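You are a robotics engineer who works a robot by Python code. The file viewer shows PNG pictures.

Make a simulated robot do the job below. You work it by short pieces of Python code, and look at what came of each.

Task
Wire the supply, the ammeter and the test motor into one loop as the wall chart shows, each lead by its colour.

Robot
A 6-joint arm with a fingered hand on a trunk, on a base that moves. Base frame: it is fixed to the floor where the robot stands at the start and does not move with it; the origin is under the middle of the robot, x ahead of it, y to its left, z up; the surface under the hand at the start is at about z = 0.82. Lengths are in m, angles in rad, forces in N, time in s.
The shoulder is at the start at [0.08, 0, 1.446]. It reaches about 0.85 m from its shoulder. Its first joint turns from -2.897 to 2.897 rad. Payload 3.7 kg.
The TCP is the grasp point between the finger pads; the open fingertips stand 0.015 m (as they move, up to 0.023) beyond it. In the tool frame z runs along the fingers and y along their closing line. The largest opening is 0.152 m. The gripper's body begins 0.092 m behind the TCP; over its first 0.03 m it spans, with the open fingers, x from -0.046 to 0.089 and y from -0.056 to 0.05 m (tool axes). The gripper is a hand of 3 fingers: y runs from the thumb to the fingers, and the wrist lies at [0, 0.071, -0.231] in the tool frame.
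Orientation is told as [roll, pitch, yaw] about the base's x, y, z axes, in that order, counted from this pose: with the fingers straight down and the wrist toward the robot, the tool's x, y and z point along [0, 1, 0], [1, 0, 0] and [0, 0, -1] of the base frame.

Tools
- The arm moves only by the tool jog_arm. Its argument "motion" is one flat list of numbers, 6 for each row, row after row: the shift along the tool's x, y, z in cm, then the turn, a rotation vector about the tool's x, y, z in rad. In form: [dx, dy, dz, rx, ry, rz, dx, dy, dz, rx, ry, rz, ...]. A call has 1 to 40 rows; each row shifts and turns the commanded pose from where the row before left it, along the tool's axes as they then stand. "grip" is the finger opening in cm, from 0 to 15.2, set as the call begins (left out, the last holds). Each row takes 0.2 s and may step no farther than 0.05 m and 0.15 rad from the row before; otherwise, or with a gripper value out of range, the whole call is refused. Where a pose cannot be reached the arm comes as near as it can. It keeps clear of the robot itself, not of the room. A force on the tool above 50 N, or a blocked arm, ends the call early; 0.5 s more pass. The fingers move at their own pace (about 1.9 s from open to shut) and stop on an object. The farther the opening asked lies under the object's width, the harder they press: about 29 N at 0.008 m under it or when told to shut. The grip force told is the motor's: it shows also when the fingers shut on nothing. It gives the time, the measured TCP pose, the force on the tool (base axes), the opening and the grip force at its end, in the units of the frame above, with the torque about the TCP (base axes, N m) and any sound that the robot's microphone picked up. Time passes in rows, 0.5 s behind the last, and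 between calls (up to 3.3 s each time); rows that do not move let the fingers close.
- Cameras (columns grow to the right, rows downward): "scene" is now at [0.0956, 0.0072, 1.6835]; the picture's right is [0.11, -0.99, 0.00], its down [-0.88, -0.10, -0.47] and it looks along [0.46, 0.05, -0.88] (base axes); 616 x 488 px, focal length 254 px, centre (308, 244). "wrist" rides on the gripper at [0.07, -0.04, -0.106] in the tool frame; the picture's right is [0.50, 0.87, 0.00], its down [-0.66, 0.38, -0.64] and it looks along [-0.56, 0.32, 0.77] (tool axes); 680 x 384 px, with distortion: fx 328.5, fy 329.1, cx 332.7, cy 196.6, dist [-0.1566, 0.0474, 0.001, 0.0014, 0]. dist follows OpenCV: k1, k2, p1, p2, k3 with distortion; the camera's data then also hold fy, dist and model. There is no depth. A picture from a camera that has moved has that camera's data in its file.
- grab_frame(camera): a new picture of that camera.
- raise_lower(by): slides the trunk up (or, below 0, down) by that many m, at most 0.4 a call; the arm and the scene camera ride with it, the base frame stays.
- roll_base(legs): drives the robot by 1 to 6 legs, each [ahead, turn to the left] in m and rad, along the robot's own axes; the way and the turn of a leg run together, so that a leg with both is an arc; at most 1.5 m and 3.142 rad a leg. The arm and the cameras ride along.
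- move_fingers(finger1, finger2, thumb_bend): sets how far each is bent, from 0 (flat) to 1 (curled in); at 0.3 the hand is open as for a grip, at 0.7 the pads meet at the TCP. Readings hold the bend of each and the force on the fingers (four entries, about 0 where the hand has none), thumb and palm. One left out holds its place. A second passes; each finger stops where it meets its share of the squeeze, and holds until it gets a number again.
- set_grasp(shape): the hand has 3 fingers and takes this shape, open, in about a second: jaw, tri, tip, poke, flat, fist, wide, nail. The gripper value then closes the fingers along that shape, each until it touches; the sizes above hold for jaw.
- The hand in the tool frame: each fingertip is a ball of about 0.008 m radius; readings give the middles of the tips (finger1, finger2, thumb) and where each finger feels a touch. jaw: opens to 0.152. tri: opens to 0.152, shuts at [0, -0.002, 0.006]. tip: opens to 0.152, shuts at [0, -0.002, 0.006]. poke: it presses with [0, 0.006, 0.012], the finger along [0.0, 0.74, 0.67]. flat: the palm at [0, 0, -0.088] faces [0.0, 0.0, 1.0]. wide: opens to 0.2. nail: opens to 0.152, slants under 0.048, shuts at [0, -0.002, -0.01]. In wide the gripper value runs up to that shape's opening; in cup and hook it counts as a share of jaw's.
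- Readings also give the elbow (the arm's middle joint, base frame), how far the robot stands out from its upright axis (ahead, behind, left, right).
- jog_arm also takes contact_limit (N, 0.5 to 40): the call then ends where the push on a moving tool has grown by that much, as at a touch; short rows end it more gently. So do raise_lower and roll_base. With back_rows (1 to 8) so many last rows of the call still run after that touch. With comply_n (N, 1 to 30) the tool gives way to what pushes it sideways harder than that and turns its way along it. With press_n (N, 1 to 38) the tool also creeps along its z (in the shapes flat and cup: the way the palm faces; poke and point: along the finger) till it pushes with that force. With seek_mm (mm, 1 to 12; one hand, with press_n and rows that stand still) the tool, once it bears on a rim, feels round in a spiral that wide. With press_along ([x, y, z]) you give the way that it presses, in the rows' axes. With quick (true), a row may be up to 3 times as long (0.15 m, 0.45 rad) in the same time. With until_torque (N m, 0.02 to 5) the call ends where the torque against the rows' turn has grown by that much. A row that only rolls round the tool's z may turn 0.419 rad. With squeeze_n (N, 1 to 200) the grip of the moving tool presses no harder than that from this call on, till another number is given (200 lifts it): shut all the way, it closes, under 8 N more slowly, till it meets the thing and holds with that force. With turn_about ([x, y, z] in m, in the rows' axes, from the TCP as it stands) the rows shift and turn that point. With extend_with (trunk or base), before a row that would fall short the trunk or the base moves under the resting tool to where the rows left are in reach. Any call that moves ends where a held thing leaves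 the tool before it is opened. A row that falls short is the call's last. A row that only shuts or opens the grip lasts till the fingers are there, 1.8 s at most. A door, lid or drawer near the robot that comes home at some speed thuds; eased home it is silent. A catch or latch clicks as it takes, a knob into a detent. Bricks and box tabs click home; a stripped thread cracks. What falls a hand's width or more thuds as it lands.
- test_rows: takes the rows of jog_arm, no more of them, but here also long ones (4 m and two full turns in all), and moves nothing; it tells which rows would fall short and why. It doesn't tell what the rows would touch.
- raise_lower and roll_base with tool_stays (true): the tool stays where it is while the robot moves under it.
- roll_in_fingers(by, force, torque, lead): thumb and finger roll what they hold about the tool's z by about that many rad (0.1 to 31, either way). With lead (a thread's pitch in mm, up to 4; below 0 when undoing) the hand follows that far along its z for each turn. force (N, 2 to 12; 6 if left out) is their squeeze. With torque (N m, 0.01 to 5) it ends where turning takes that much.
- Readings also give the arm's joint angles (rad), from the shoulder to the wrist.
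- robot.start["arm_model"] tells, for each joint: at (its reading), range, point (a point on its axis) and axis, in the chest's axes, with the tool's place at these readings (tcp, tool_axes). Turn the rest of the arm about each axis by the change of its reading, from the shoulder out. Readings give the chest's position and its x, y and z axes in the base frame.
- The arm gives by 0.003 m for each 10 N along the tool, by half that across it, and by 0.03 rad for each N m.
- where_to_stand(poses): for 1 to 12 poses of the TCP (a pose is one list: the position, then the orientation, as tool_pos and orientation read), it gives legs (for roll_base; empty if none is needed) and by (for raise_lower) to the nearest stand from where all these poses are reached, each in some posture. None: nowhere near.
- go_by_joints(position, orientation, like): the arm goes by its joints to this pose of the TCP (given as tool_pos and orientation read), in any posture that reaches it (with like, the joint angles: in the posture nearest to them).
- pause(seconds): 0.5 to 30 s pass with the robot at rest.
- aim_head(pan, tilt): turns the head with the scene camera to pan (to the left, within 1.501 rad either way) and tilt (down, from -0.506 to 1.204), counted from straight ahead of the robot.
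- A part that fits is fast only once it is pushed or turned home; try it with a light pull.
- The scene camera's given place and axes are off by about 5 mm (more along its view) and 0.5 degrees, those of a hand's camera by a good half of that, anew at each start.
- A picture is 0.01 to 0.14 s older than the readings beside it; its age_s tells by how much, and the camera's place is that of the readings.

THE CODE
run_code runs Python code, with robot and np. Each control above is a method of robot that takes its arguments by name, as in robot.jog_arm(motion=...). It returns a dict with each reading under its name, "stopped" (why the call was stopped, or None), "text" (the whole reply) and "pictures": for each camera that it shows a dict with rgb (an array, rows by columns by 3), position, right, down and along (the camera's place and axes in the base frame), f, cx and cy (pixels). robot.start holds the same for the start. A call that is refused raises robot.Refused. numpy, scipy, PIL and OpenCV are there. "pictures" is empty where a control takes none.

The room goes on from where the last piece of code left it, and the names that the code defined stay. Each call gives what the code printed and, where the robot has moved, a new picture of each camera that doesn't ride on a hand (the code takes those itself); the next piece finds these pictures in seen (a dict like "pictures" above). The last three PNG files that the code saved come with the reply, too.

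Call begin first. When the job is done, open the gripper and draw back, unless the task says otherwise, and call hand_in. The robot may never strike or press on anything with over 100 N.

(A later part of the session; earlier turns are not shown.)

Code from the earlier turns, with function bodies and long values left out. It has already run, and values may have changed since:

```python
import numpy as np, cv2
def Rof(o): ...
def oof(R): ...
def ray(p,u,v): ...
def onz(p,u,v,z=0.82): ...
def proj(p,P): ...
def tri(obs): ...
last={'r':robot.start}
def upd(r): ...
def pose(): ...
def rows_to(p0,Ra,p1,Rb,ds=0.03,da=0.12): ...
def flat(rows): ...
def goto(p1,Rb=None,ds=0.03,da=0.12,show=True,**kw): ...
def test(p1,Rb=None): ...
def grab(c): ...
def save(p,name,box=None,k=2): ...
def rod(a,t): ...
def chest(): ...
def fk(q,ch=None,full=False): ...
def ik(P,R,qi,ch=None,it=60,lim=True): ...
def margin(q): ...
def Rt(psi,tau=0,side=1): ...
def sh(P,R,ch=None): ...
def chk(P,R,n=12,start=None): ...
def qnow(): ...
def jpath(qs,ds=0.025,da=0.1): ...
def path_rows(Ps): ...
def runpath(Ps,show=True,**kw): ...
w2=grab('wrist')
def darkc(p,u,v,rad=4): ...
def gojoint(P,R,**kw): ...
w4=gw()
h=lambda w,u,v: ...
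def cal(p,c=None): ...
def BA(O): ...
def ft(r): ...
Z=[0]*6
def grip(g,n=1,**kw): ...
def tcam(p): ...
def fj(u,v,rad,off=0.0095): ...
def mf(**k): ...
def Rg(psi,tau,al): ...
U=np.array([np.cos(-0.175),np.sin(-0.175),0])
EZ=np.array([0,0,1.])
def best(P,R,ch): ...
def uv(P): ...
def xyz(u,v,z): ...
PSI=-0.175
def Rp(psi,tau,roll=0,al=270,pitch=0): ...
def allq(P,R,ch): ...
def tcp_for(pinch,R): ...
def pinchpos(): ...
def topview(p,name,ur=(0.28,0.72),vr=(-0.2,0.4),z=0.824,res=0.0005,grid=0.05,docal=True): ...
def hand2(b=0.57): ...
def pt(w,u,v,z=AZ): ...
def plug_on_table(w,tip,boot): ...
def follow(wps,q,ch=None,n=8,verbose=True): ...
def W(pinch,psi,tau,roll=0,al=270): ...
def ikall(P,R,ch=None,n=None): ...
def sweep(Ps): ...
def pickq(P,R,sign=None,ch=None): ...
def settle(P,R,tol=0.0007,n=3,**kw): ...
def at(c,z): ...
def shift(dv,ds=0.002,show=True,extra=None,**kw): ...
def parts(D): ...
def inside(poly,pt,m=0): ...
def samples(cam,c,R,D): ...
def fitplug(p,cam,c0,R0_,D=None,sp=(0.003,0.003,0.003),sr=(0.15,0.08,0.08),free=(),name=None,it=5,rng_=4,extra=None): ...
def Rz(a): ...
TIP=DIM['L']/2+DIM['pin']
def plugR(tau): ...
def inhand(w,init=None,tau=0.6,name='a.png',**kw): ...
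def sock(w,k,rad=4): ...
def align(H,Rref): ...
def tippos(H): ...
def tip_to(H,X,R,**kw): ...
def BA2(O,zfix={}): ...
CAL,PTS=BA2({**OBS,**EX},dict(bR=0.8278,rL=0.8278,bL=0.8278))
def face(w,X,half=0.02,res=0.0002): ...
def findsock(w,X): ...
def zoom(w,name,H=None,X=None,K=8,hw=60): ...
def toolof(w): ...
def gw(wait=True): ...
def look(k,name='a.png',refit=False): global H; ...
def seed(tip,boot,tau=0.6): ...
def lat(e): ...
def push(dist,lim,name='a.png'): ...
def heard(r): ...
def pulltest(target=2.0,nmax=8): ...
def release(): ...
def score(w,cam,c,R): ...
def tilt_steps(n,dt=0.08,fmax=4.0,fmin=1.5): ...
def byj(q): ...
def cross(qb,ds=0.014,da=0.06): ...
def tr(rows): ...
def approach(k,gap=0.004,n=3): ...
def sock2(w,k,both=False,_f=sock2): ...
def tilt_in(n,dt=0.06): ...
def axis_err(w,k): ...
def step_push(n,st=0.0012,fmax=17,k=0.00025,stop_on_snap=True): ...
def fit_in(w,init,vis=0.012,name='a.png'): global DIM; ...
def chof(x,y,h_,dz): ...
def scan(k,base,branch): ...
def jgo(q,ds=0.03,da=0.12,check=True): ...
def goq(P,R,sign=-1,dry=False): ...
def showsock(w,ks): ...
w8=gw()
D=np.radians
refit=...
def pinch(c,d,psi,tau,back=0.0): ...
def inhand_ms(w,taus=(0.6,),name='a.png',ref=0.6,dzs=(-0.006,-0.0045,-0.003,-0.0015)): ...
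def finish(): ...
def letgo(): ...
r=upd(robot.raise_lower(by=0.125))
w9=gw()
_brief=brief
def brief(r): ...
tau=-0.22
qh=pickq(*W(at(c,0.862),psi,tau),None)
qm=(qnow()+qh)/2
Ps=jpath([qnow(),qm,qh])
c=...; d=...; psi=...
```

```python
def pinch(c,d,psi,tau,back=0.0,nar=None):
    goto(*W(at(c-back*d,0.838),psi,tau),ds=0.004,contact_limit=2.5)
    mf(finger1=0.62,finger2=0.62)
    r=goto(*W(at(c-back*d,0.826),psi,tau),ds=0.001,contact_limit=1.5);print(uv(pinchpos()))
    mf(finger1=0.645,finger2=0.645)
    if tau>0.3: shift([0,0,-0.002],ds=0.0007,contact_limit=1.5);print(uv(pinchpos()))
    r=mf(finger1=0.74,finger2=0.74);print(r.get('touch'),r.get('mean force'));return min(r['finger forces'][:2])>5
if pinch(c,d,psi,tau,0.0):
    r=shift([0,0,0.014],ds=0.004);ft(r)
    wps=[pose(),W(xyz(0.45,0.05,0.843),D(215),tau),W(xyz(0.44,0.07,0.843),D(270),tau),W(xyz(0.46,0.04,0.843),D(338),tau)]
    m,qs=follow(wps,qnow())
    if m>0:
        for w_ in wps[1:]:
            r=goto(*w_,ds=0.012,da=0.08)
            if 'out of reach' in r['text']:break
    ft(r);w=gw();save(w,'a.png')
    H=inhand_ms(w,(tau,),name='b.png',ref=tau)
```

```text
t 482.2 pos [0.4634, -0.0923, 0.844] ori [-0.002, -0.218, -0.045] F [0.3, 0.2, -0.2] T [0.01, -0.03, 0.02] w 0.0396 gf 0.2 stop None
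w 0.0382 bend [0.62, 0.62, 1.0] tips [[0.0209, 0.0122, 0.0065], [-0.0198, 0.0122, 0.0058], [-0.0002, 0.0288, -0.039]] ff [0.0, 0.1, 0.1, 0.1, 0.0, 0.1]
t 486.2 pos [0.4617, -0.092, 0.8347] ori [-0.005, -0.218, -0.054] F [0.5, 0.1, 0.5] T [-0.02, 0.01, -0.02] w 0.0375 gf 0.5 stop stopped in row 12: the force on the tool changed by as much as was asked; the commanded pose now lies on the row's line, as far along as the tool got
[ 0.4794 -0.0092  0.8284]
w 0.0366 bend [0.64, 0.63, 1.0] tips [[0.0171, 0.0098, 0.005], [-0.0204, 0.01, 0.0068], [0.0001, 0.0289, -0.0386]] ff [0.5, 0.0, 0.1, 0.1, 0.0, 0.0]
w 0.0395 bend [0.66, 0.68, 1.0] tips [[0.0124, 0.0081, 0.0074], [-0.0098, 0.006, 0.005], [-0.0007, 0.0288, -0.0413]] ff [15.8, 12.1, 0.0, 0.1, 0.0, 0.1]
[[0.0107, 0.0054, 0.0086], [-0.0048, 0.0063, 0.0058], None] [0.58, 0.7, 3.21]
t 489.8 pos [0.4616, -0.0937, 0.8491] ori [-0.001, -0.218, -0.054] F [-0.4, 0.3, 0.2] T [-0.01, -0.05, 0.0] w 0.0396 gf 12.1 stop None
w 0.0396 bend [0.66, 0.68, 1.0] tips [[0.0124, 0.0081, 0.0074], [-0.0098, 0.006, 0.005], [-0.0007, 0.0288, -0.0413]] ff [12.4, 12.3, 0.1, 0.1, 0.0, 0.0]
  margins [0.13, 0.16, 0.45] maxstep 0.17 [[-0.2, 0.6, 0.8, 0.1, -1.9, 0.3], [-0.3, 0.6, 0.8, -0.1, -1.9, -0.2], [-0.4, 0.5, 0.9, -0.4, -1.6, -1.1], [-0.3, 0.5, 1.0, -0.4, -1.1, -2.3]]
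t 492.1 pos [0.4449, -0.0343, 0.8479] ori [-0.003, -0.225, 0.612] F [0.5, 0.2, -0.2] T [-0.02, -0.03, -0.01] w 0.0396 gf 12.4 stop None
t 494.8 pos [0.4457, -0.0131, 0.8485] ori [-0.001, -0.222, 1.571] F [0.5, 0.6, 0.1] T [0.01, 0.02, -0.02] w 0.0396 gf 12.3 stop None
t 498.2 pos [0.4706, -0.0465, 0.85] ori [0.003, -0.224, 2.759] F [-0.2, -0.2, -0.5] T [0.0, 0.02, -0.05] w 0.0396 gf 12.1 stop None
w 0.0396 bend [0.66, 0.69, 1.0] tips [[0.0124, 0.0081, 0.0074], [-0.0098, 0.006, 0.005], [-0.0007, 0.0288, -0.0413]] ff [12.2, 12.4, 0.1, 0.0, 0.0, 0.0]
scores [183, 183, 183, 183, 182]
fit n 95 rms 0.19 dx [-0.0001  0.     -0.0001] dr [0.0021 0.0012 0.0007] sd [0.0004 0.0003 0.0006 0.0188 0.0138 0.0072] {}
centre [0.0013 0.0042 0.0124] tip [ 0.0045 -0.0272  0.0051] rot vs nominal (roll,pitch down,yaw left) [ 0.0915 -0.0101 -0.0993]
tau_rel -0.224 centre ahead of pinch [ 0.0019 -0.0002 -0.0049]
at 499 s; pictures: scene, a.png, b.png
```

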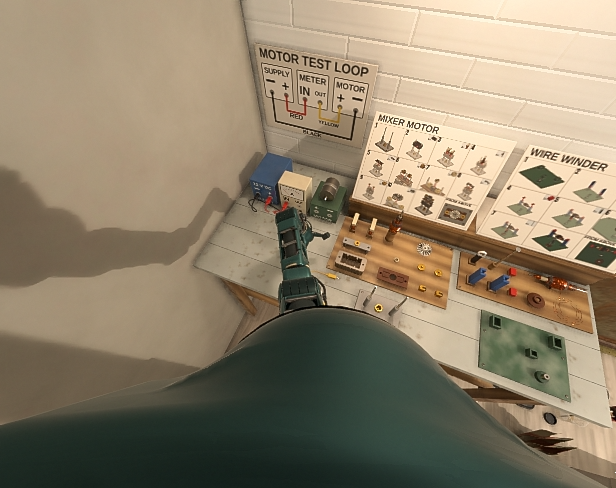

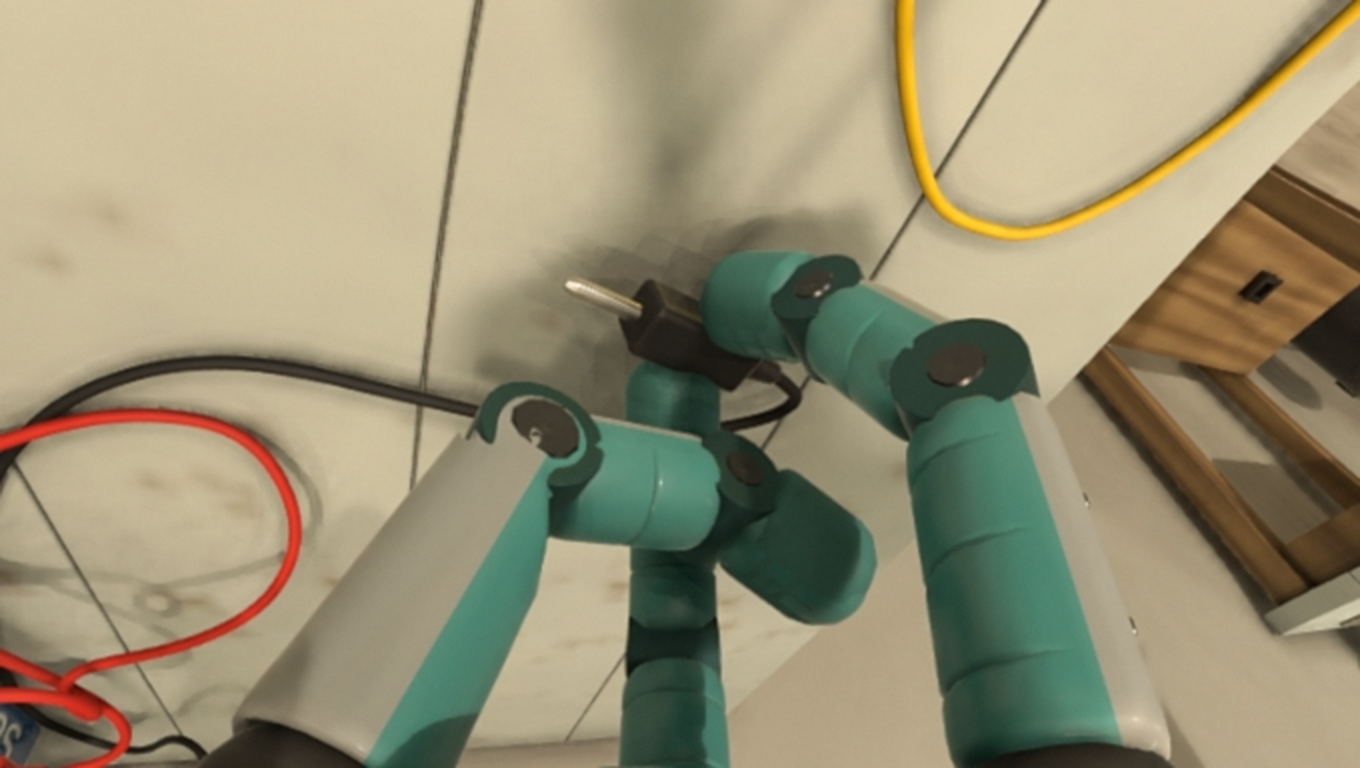

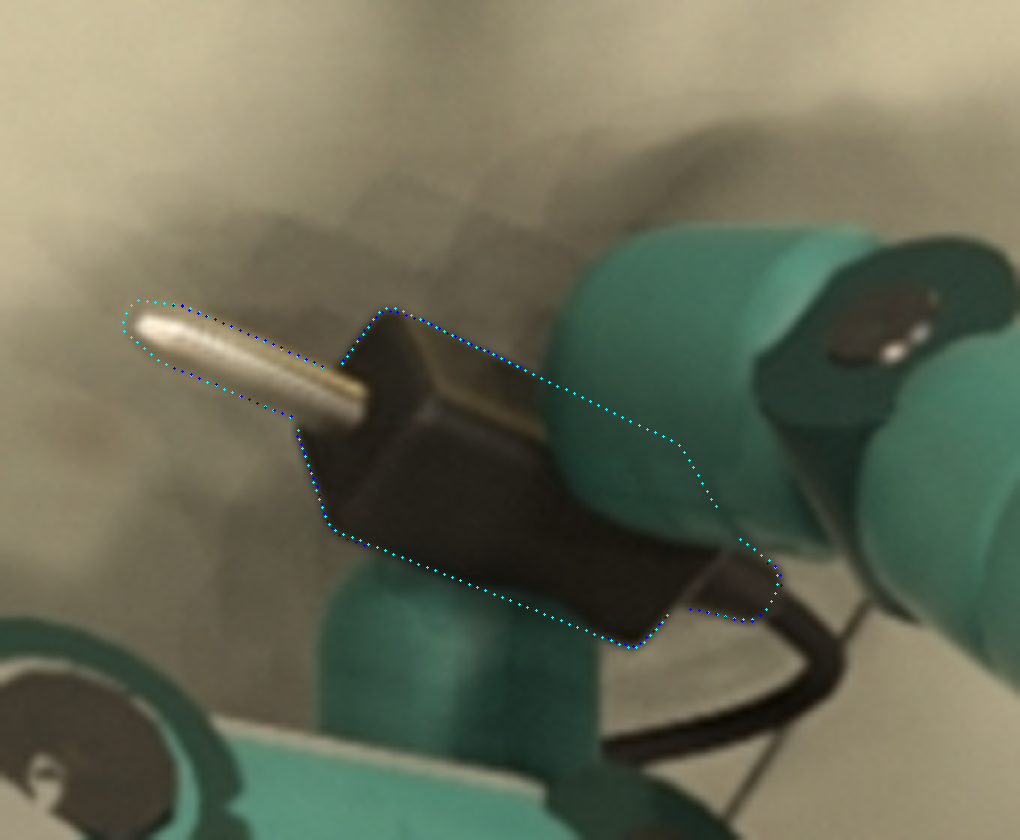

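```python
goto(*W(xyz(0.485,0.025,0.843),D(340),tau),ds=0.008)
r=upd(robot.raise_lower(by=-0.055,tool_stays=True));brief(r)
m,qs=follow([pose(),W(xyz(0.485,0.025,0.829),D(340),tau),W(xyz(0.485,0.025,0.829),D(340),0.8)],qnow(),n=12)
if m>0:
    r=shift([0,0,-0.018],ds=0.001,contact_limit=2,extra=[Z,Z,Z]);print(uv(pinchpos()))
    r=upd(robot.jog_arm(motion=Z*5,squeeze_n=7.5));ft(r)
    tilt_steps(11,dt=0.09,fmax=3.5,fmin=2)
    w=gw();H=inhand_ms(w,(0.55,0.65,0.75),name='a.png');print(last['r'].get('touch'))
```

```text
t 499.8 pos [0.4878, -0.0625, 0.8487] ori [0.0, -0.223, 2.788] F [0.3, -0.7, -0.2] T [0.0, 0.0, -0.01] w 0.0396 gf 12.2 stop None
t 501.4 pos [0.4878, -0.0623, 0.8487] ori [0.0, -0.221, 2.788] F [0.0, 0.3, 0.8] T [-0.02, -0.02, 0.01] w 0.0396 gf 12.9 stop None
  margins [0.55, 0.6] maxstep 0.14 [[-0.3, 0.5, 1.1, -0.3, -1.3, -2.5], [-0.3, 0.5, 1.1, -0.3, -1.2, -2.4], [-0.7, 0.1, 1.2, -1.6, -1.0, -1.3]]
t 505.0 pos [0.4881, -0.0615, 0.8356] ori [0.0, -0.221, 2.788] F [0.5, 0.6, 0.8] T [0.01, 0.03, -0.03] w 0.0394 gf 12.4 stop stopped in row 16: the force on the tool changed by as much as was asked; the commanded pose now lies on the row's line, as far along as the tool got
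[0.4827 0.026  0.8294]
w 0.0401 bend [0.65, 0.68, 1.0] tips [[0.014, 0.0078, 0.0066], [-0.0118, 0.0061, 0.0056], [-0.0003, 0.0293, -0.0426]] ff [6.3, 5.4, 0.1, 0.1, 0.0, 0.0]
tau 0.13 z 0.8305 F [-0.28, -0.39, 0.58] [3.5, 3.7] None []
tau 0.04 z 0.8292 F [-0.02, -0.17, 1.07] [3.7, 3.7] None []
tau 0.05 z 0.829 F [0.33, 0.0, 2.12] [4.2, 4.0] None []
tau 0.14 z 0.829 F [-0.15, 0.08, 2.94] [5.5, 3.7] None []
tau 0.23 z 0.8301 F [-0.35, 0.12, 3.83] [6.0, 3.9] None []
tau 0.32 z 0.8302 F [-0.16, -0.16, 2.95] [5.7, 3.6] None []
tau 0.41 z 0.8309 F [0.41, -0.52, 3.08] [5.5, 3.6] None []
tau 0.5 z 0.8315 F [-0.33, -0.64, 4.22] [4.1, 2.7] stopped in row 5: the held thing left the tool; the commanded pose is now the measured one []
clock: 516.0
tool_pos: [0.4812, -0.0588, 0.842]
orientation: [0.006, 0.497, 2.79]
contact_force: [0.1, -0.3, 1.2]
mean force: [-0.33, -0.64, 4.22]
wrist_torque: [-0.03, -0.03, -0.04]
grip_width: 0.0417
gripper_force: 3.7
shape: fingers
bend: [0.64, 0.69, 1.0]
finger forces: [4.1, 2.7, 0.1, 0.0, 0.0, 0.0]
fingertips: [[0.0157, 0.0087, 0.0083], [-0.0106, 0.0055, 0.0068], [0.0005, 0.0277, -0.0424]]
touch: [[0.011, 0.0093, 0.0102], [-0.0033, 0.0075, 0.0061], -]
joint angles: [-0.545, 0.15, 0.0, 1.382, -1.138, -0.974, -1.798]
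elbow: [0.1024, -0.1416, 1.0545]
joints allow a turn about the tool's z of: [5.236, -0.698]
trunk travel left (down, up): [-0.748, 0.092]
robot x, y, heading: [-0.0524, -0.1928, 0.038]
stands out: [0.555, 0.268, 0.304, 0.304]
chest position: [-0.048, -0.1939, 1.387]
chest axes: [[0.9992, 0.039, 0.0002], [-0.039, 0.9992, -0.0001], [-0.0002, 0.0, 1.0]]
head pan, tilt: [0.15, 1.049]
stopped in row 5: the held thing left the tool; the commanded pose is now the measured one
scores [197, 197, 196, 194, 191]
fit n 101 rms 0.34 dx [-0.     -0.      0.0001] dr [0.0038 0.005  0.0036] sd [0.0001 0.0002 0.0004 0.0251 0.0178 0.0086] {}
centre [0.0031 0.0068 0.013 ] tip [ 0.0044 -0.0199  0.0313] rot vs nominal (roll,pitch down,yaw left) [ 0.0752 -0.0017 -0.0388]
tau_rel 0.599 centre ahead of pinch [ 0.0031  0.0002 -0.0039]
[[0.0111, 0.0096, 0.0115], [-0.0037, 0.0073, 0.0059], None]
at 516 s; pictures: scene, a.png
```

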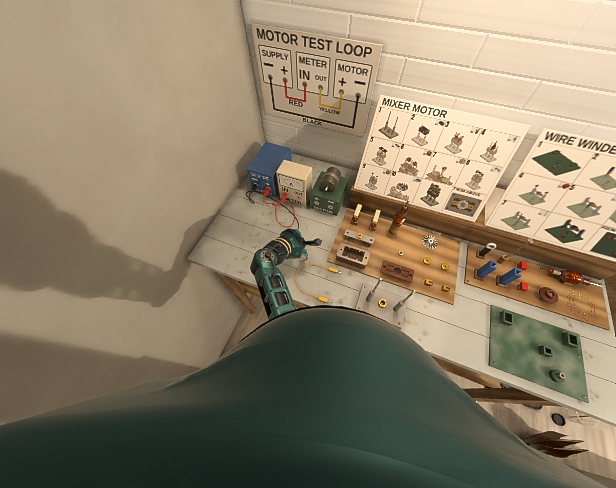

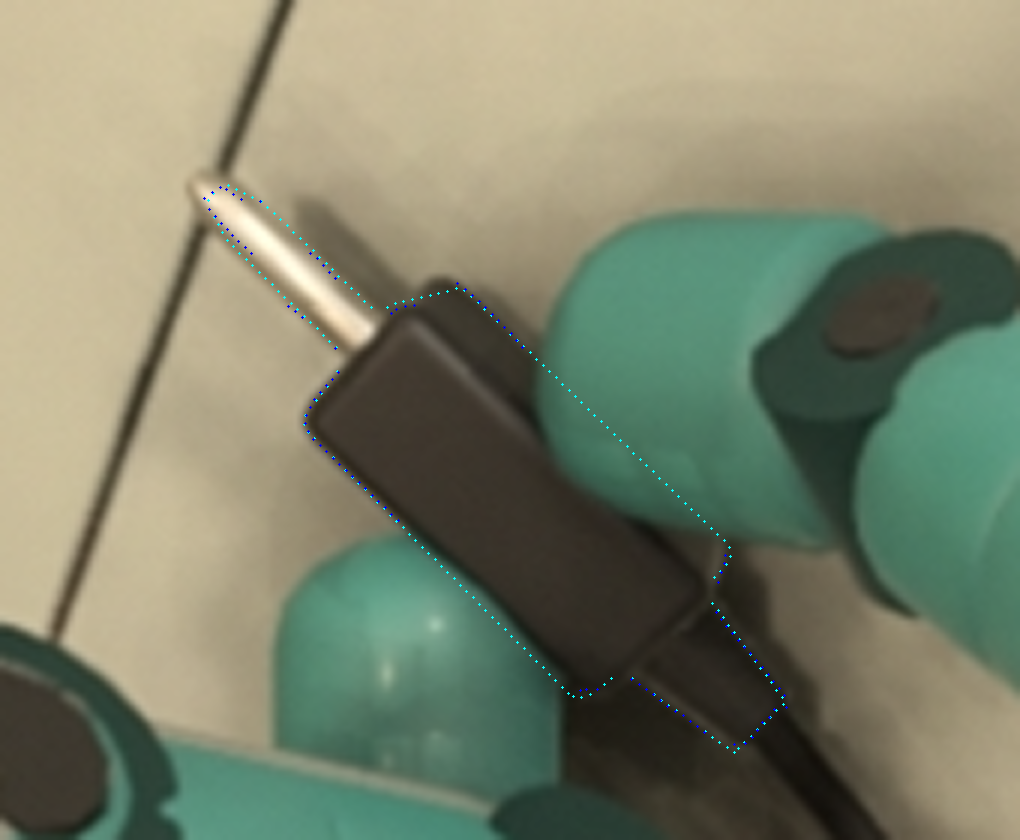

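```python
r=upd(robot.jog_arm(motion=Z*3));print(r['mean force'])
r=mf(finger1=0.73,finger2=0.665)
tilt_steps(2,dt=0.095,fmax=2,fmin=0.5)
r=upd(robot.jog_arm(motion=Z*2,squeeze_n=200));ft(r)
r=mf(finger1=0.75,finger2=0.75);print(r.get('touch'),r['mean force'],r['orientation'])
r=shift([0,0,0.035],ds=0.005);ft(r)
w=gw();H=inhand_ms(w,(0.55,0.62,0.69),name='a.png');print(last['r'].get('touch'))
```

```text
[-0.57, -0.63, 2.34]
w 0.0373 bend [0.64, 0.67, 1.0] tips [[0.0168, 0.0104, 0.0061], [-0.013, 0.008, 0.0066], [0.0003, 0.0292, -0.0396]] ff [0.0, 0.1, 0.0, 0.0, 0.0, 0.1]
tau 0.59 z 0.8297 F [-0.17, 0.03, 0.08] [0.2, 0.2] None []
tau 0.68 z 0.8303 F [0.15, -0.07, -0.02] [0.0, 0.1] None []
w 0.0378 bend [0.64, 0.67, 1.0] tips [[0.0168, 0.0104, 0.0061], [-0.0136, 0.0068, 0.0053], [-0.0001, 0.0301, -0.0389]] ff [0.1, 0.0, 0.0, 0.0, 0.0, 0.0]
w 0.0388 bend [0.65, 0.69, 1.0] tips [[0.0152, 0.0079, 0.0074], [-0.0091, 0.0052, 0.0051], [-0.0004, 0.0302, -0.0401]] ff [12.0, 12.0, 0.0, 0.0, 0.1, 0.0]
[[0.009, 0.0072, 0.0074], [-0.0042, 0.0067, 0.0049], None] [-0.35, -0.09, 0.26] [0.001, 0.684, 2.791]
t 524.6 pos [0.4789, -0.0591, 0.8762] ori [0.003, 0.683, 2.789] F [0.5, 0.5, 0.2] T [-0.01, 0.0, 0.01] w 0.0392 gf 12.0 stop None
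w 0.0392 bend [0.65, 0.69, 1.0] tips [[0.0152, 0.0079, 0.0074], [-0.0091, 0.0052, 0.0051], [0.0, 0.0302, -0.0406]] ff [12.2, 12.0, 0.0, 0.1, 0.0, 0.0]
scores [259, 174, 164, 157, 151]
fit n 130 rms 0.2 dx [-0.     -0.      0.0001] dr [ 0.0047 -0.001  -0.0004] sd [0.0001 0.0001 0.0004 0.0188 0.0129 0.005 ] {}
centre [0.0028 0.0074 0.0124] tip [ 0.0076 -0.0175  0.0325] rot vs nominal (roll,pitch down,yaw left) [ 0.1731  0.0669 -0.1533]
tau_rel 0.672 centre ahead of pinch [ 0.0025 -0.0001 -0.0036]
[[0.0085, 0.0069, 0.0069], [-0.0047, 0.0055, 0.0046], None]
at 525 s; pictures: scene, a.png
```

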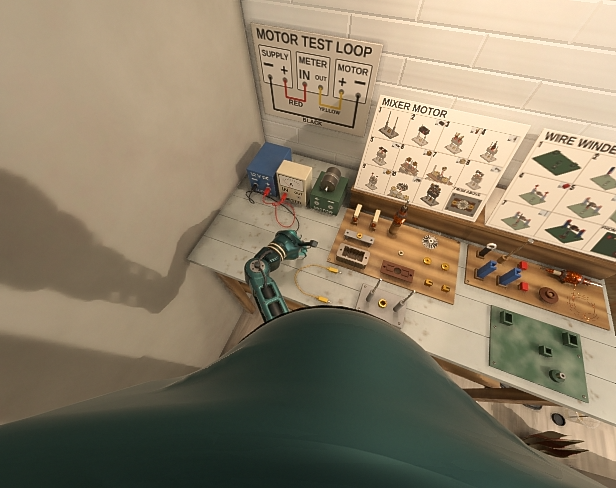

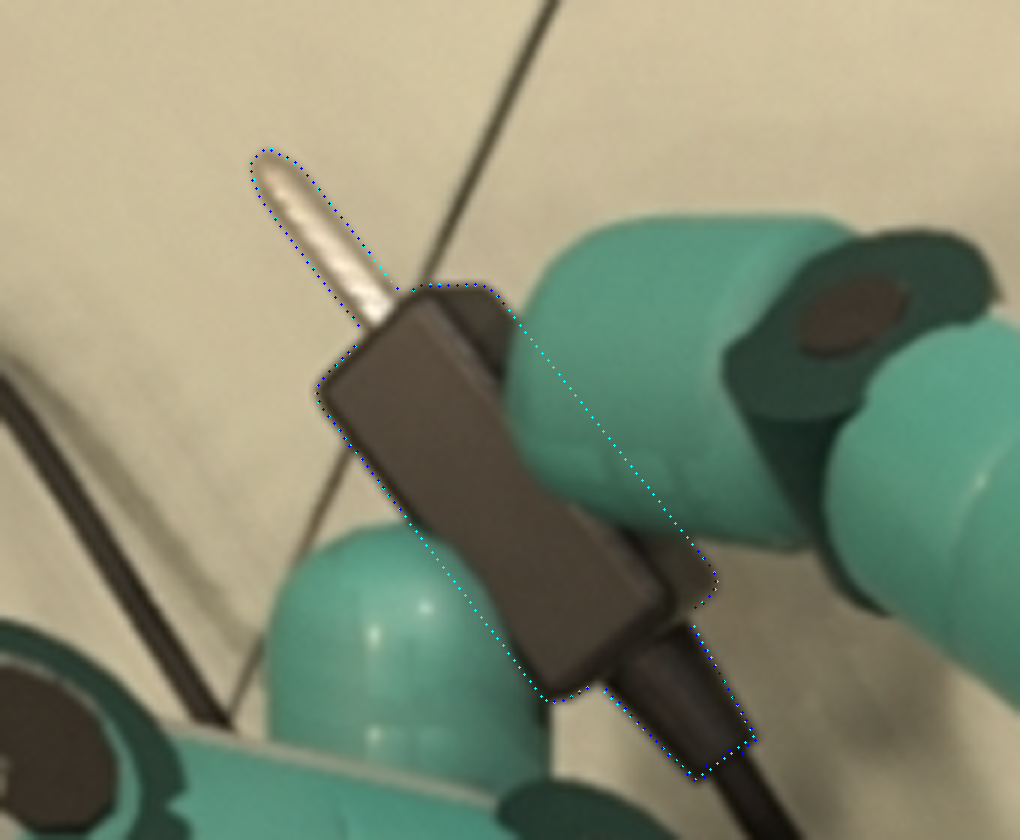

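```python
r=upd(robot.raise_lower(by=-0.05,tool_stays=True))
RI=align(H,Rp(PSI,0.67,-0.15))
P=PTS['M-']-0.035*U+0.001*EZ-RI@(H[0]+TIP*H[1][:,0]);m,_=follow([pose(),(P,RI),(P+0.055*U,RI)],qnow())
sweep([(P,RI),(P+0.055*U,RI)])
kn=np.array([0.0445,0.0255,-0.039]);print('right knuckle centre',uv(P+RI@kn),uv(P+0.055*U+RI@kn))
if m>0:
    goto(P,RI,ds=0.008,contact_limit=2.5)
    wc=gw();save(wc,'b.png')
    H=inhand(wc,H,name='a.png',it=5,rng_=3)
    X=sock2(wc,'M-')
```

```text
margins [0.43, 0.43] maxstep 0.14 [[-0.6, 0.1, 1.6, -1.3, -1.1, -1.9], [-0.2, 0.2, 1.5, -0.7, -0.5, -2.6], [-0.2, 0.4, 1.2, -0.7, -0.4, -2.5]]
tips [ 0.5574 -0.0378  0.8717] [ 0.6608 -0.0135  0.8933] | body [ 0.4977 -0.094   0.8851] [0.6539 0.038  1.0055] | wrist [ 0.4067 -0.0299  1.0179] [ 0.4617 -0.0299  1.0179]
right knuckle centre [ 0.5677 -0.0689  0.9018] [ 0.6227 -0.0689  0.9018]
t 532.3 pos [0.593, -0.1269, 0.8792] ori [0.187, 0.652, -3.051] F [0.2, 0.8, 0.2] T [-0.01, -0.02, 0.01] w 0.0391 gf 11.9 stop None
fit n 131 rms 0.2 dx [-0.0001 -0.      0.    ] dr [0.0076 0.0056 0.0154] sd [0.0001 0.0001 0.0004 0.0183 0.0132 0.005 ] {}
centre [0.0028 0.0075 0.0123] tip [ 0.0071 -0.0174  0.0326] rot vs nominal (roll,pitch down,yaw left) [ 0.1816  0.0706 -0.1378]
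M- px [[268.0, 66.6]] [0.99] [ 0.6762 -0.0254  0.8665]
at 533 s; pictures: scene, b.png, a.png
```

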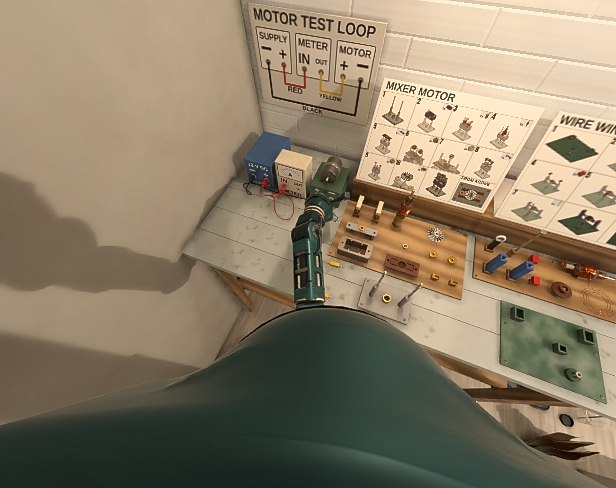

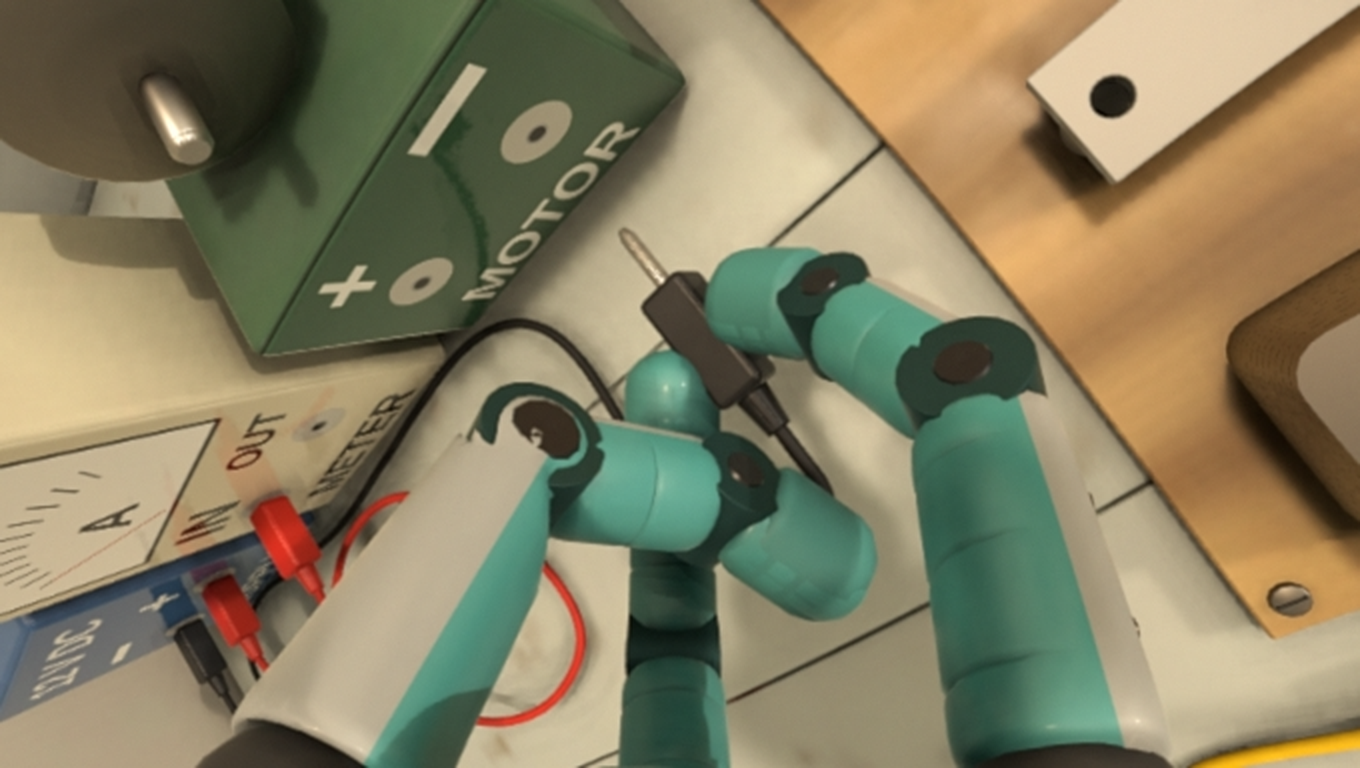

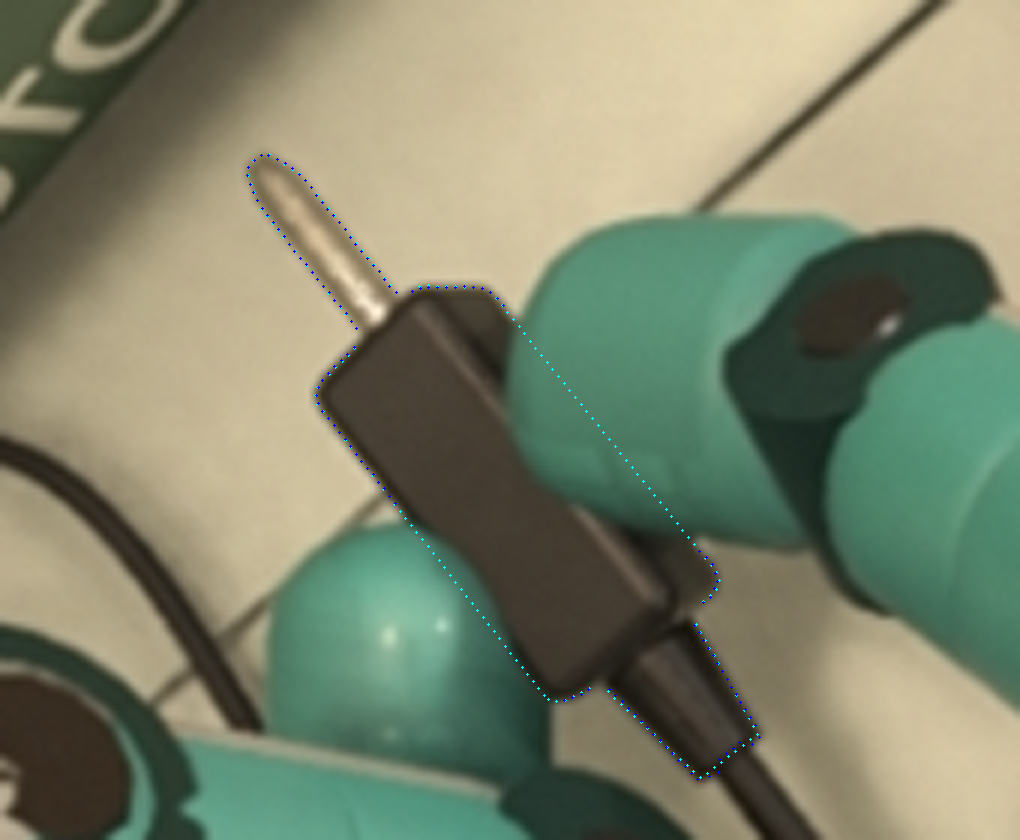

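```python
t_=tippos(H);RI=align(H,pose()[1]);tip_to(H,t_,RI)
w,X,e=approach('M-')
```

```text
t 533.4 pos [0.5927, -0.1249, 0.8778] ori [0.195, 0.661, -3.063] F [0.4, -0.2, -0.1] T [-0.04, 0.0, 0.0] w 0.0391 gf 12.1 stop None
M- px [[269.5, 66.5]] [0.99] [ 0.675  -0.0233  0.8665]
socket-tip [ 0.034   0.0012 -0.0004] pin dir [1.     0.0037 0.0076]
t 535.5 pos [0.6166, -0.1286, 0.8764] ori [0.196, 0.66, -3.062] F [0.2, -0.8, 0.3] T [0.03, 0.02, -0.01] w 0.0391 gf 11.9 stop None
M- px [[296.8, 97.7]] [0.98] [ 0.6767 -0.0242  0.867 ]
socket-tip [ 0.0109 -0.      0.0003] pin dir [1.     0.0019 0.0058]
t 537.3 pos [0.6219, -0.1295, 0.8772] ori [0.196, 0.663, -3.062] F [-0.2, -0.6, 0.1] T [0.01, -0.02, 0.01] w 0.0393 gf 11.6 stop None
M- px [[305.4, 107.8]] [0.96] [ 0.6755 -0.0241  0.8664]
socket-tip [ 0.0041 -0.0003  0.0005] pin dir [1.     0.0026 0.0055]
at 538 s; pictures: scene, a.png
```

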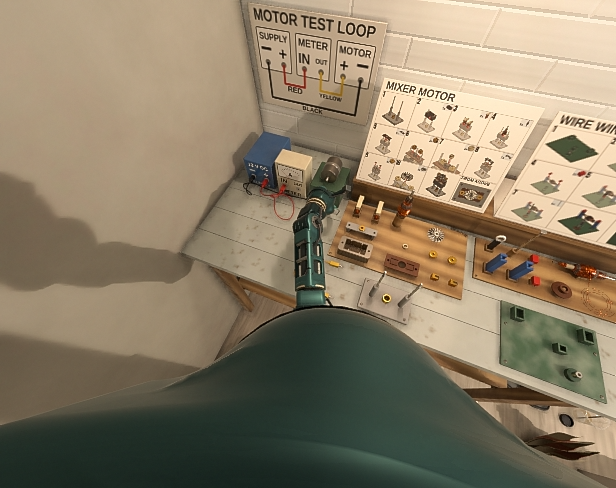

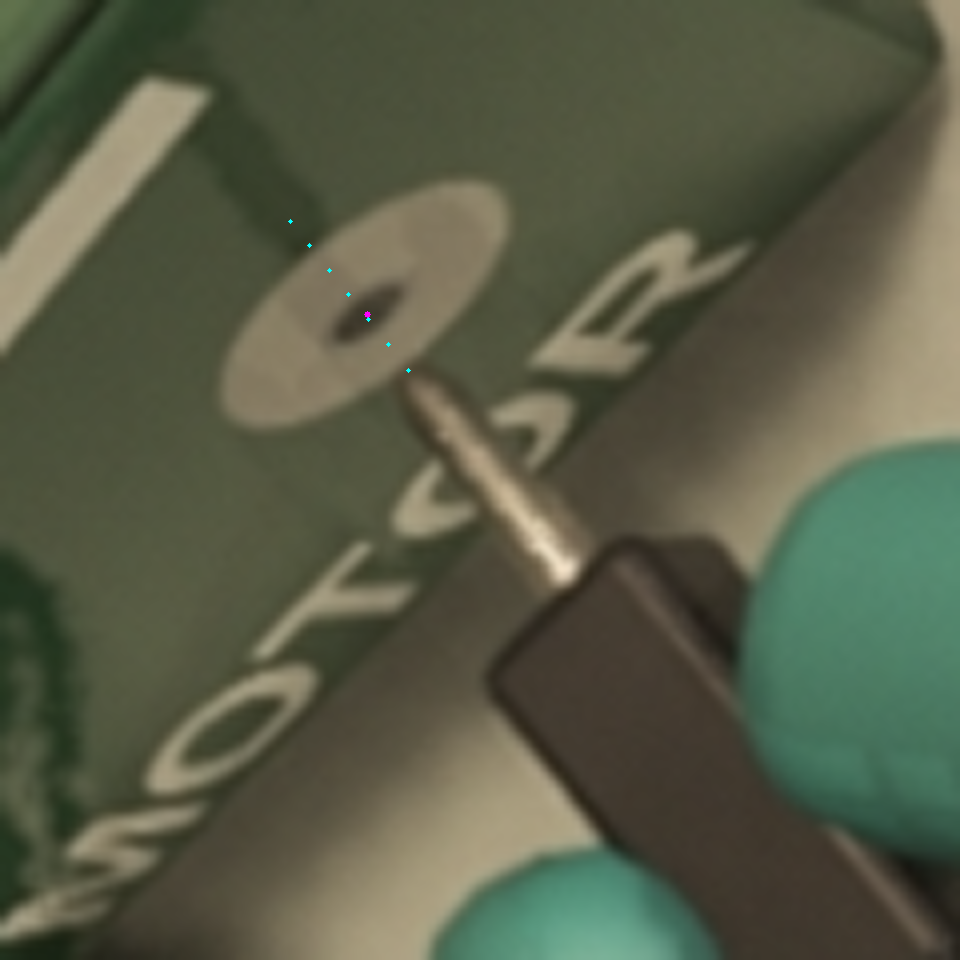

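```python
import inspect
w=gw()
zoom(w,'z0.png',H)
print(e,X,uv(tippos(H)))
```

```text
[ 0.0039 -0.001   0.0005] [ 0.661  -0.1413  0.8664] [ 0.6697 -0.0238  0.8637]
at 538 s; pictures: scene, z0.png
```

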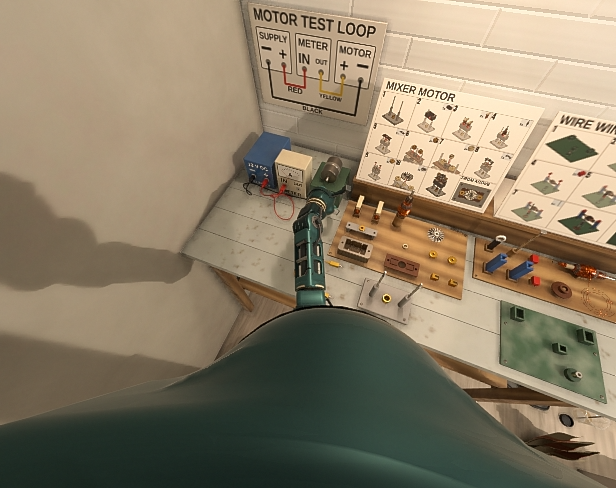

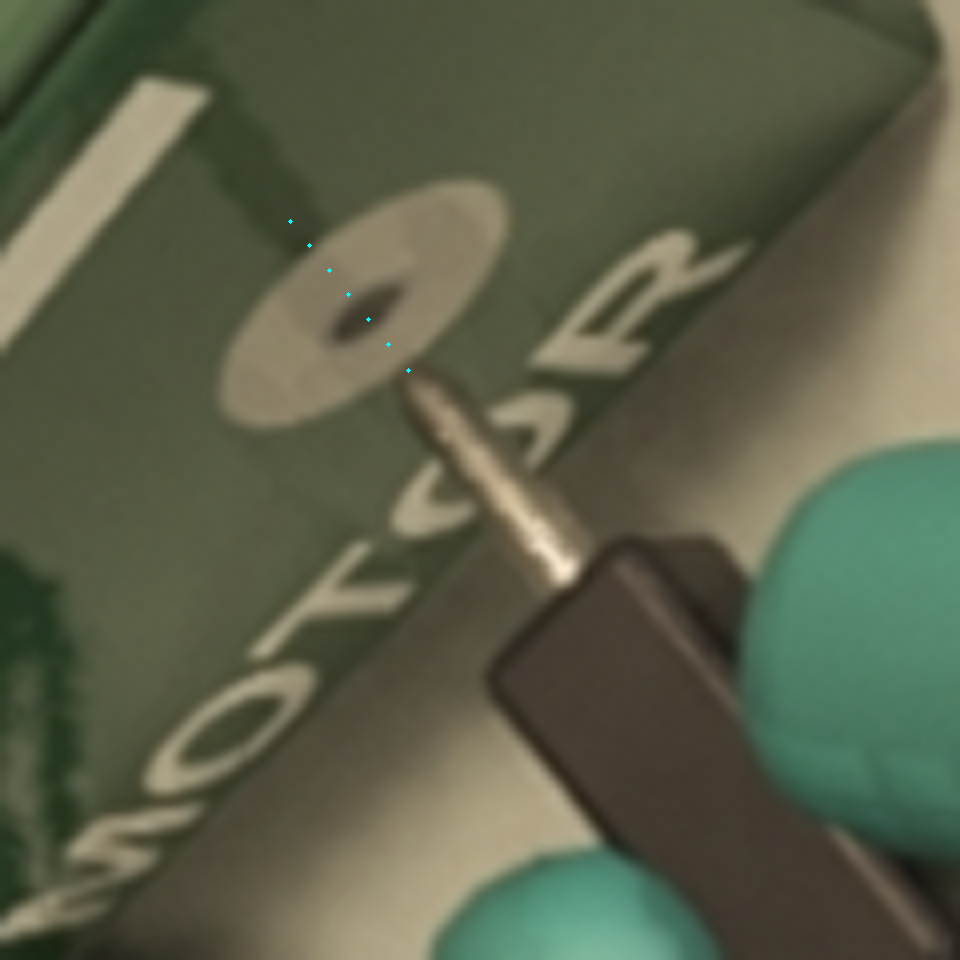

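```python
shift(0.007*U+lat(e)*0.5,ds=0.001,contact_limit=2.5,extra=[Z,Z,Z]); step_push(9,st=0.0013,fmax=6.5,k=0.00025)
w=gw();zoom(w,'z0.png',H,K=6)
```

```text
t 540.8 pos [0.6297, -0.1308, 0.8788] ori [0.196, 0.663, -3.062] F [0.3, 0.7, -0.2] T [-0.02, 0.02, -0.02] w 0.0393 gf 12.3 stop None
pinch [ 0.6424 -0.0214  0.8684] F [-0.1 -0.  -0.3] [12.2, 12.0, 0.0]  []
pinch [ 0.6429 -0.0212  0.8681] F [-0.6 -0.6 -0.4] [12.4, 12.0, 0.0]  []
pinch [ 0.6449 -0.0208  0.8675] F [-1.8 -0.3 -0.4] [12.5, 12.1, 0.2]  []
pinch [ 0.6462 -0.0195  0.8694] F [-3.  -0.4 -0.6] [12.3, 12.2, 0.0]  []
pinch [ 0.6466 -0.0192  0.8689] F [-4.3 -0.1  0.1] [12.5, 12.0, 0.0]  []
pinch [ 0.6484 -0.0186  0.8695] F [-3.8 -0.3 -0.1] [12.5, 12.1, 0.1]  []
pinch [ 0.6488 -0.02    0.8695] F [-3.7 -0.5 -0.6] [12.3, 12.0, 0.0]  []
pinch [ 0.6524 -0.0202  0.869 ] F [-4.3 -0.8 -0.2] [12.5, 12.0, 0.0]  []
pinch [ 0.6526 -0.0202  0.8687] F [-4.8 -0.3 -0.4] [12.2, 12.0, 0.0]  []
at 550 s; pictures: scene, z0.png
```

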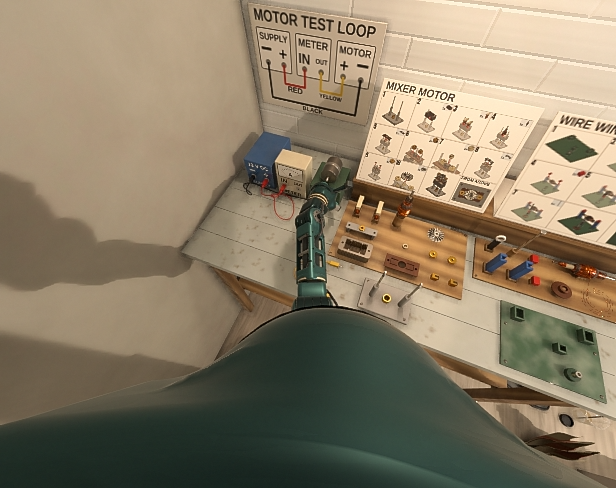

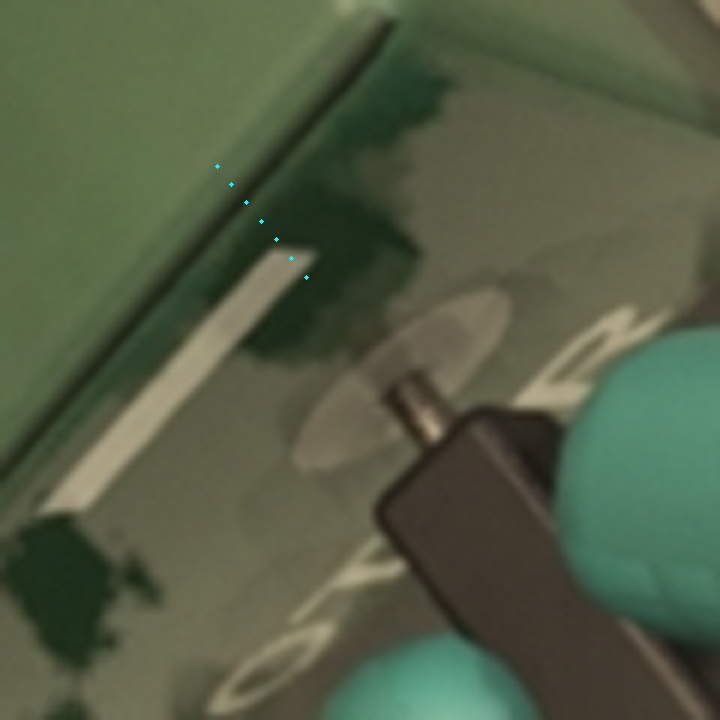

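```python
ok=finish();print(ok)
```

```text
w 0.0396 bend [0.65, 0.7, 1.0] tips [[0.0155, 0.0086, 0.0069], [-0.0093, 0.005, 0.0039], [-0.0001, 0.0296, -0.0416]] ff [12.7, 12.2, 0.1, 0.0, 0.0, 0.0]
pinch [ 0.6521 -0.0204  0.8682] F [-6.6 -0.7 -0.3] [13.0, 12.4, 0.1]  []
pinch [ 0.6524 -0.0201  0.8682] F [-6.9  0.1 -0.1] [12.8, 12.8, 0.0]  []
pinch [ 0.6536 -0.0214  0.8681] F [-8.4  0.1  0.1] [12.9, 12.9, 0.0]  []
pinch [ 0.6537 -0.021   0.8679] F [-10.1  -0.5  -0.4] [12.9, 12.5, 0.2]  []
pinch [ 0.654  -0.021   0.8679] F [-10.8  -0.3  -0.3] [12.9, 12.5, 0.0]  []
pinch [ 0.6551 -0.0201  0.867 ] F [-11.9  -0.1   0.2] [12.7, 12.7, 0.0]  []
pinch [ 0.6568 -0.0201  0.868 ] F [-10.8   0.1  -0. ] [12.6, 12.9, 0.1]  []
pinch [ 0.6565 -0.0201  0.867 ] F [-10.3  -0.9  -0.4] [13.0, 12.5, 0.1]  ['heard: snap']
F [-8.1884  0.5934 -0.79  ] u 0.6563 []
F [-5.2709 -0.1703 -0.7   ] u 0.656 []
F [-2.2468  0.9331 -1.81  ] u 0.6577 []
F [-0.1907  0.5045 -2.37  ] u 0.6575 []
F [ 0.4688  1.139  -2.32  ] u 0.6573 []
F [ 0.9612  1.2261 -2.35  ] u 0.6573 []
F [ 0.8251  1.0192 -1.92  ] u 0.6573 []
F [ 3.2822  0.103  -2.5   ] u 0.6567 []
True
at 567 s; pictures: scene, a.png
```

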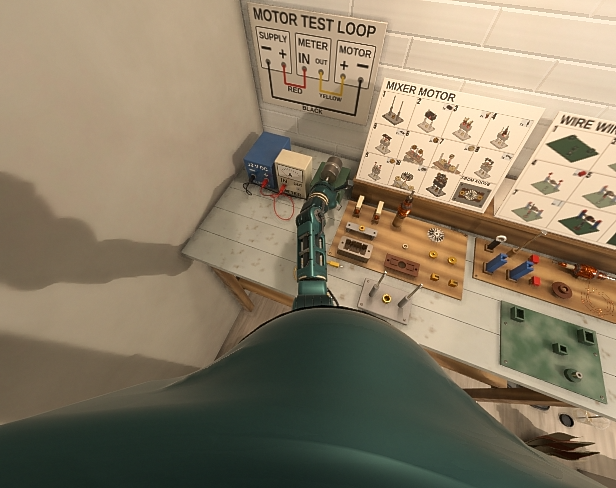

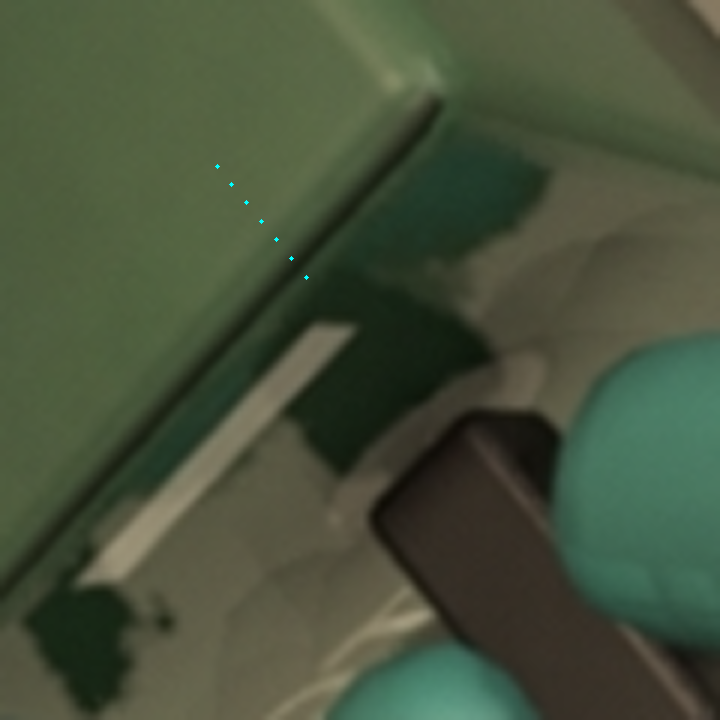

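```python
shift(0.001*U-0.0005*EZ,extra=[Z,Z])
r=mf(finger1=0.60,finger2=0.63)
r=shift(0.03*EZ-0.012*U,ds=0.005,contact_limit=4);print(heard(r))
w=gw();save(w,'a.png')
```

```text
t 567.6 pos [0.644, -0.1327, 0.8777] ori [0.193, 0.658, -3.065] F [1.8, 0.3, -0.9] T [0.02, -0.03, -0.02] w 0.0394 gf 12.5 stop None
w 0.0394 bend [0.6, 0.63, 1.0] tips [[0.0236, 0.0137, 0.0065], [-0.0201, 0.0108, 0.0059], [0.0, 0.0312, -0.04]] ff [0.0, 0.0, 0.1, 0.1, 0.0, 0.0]
t 570.4 pos [0.632, -0.131, 0.9087] ori [0.194, 0.656, -3.064] F [-0.4, 0.7, -0.3] T [0.01, 0.02, 0.01] w 0.0391 gf 0.1 stop None
[]
at 571 s; pictures: scene, a.png
```

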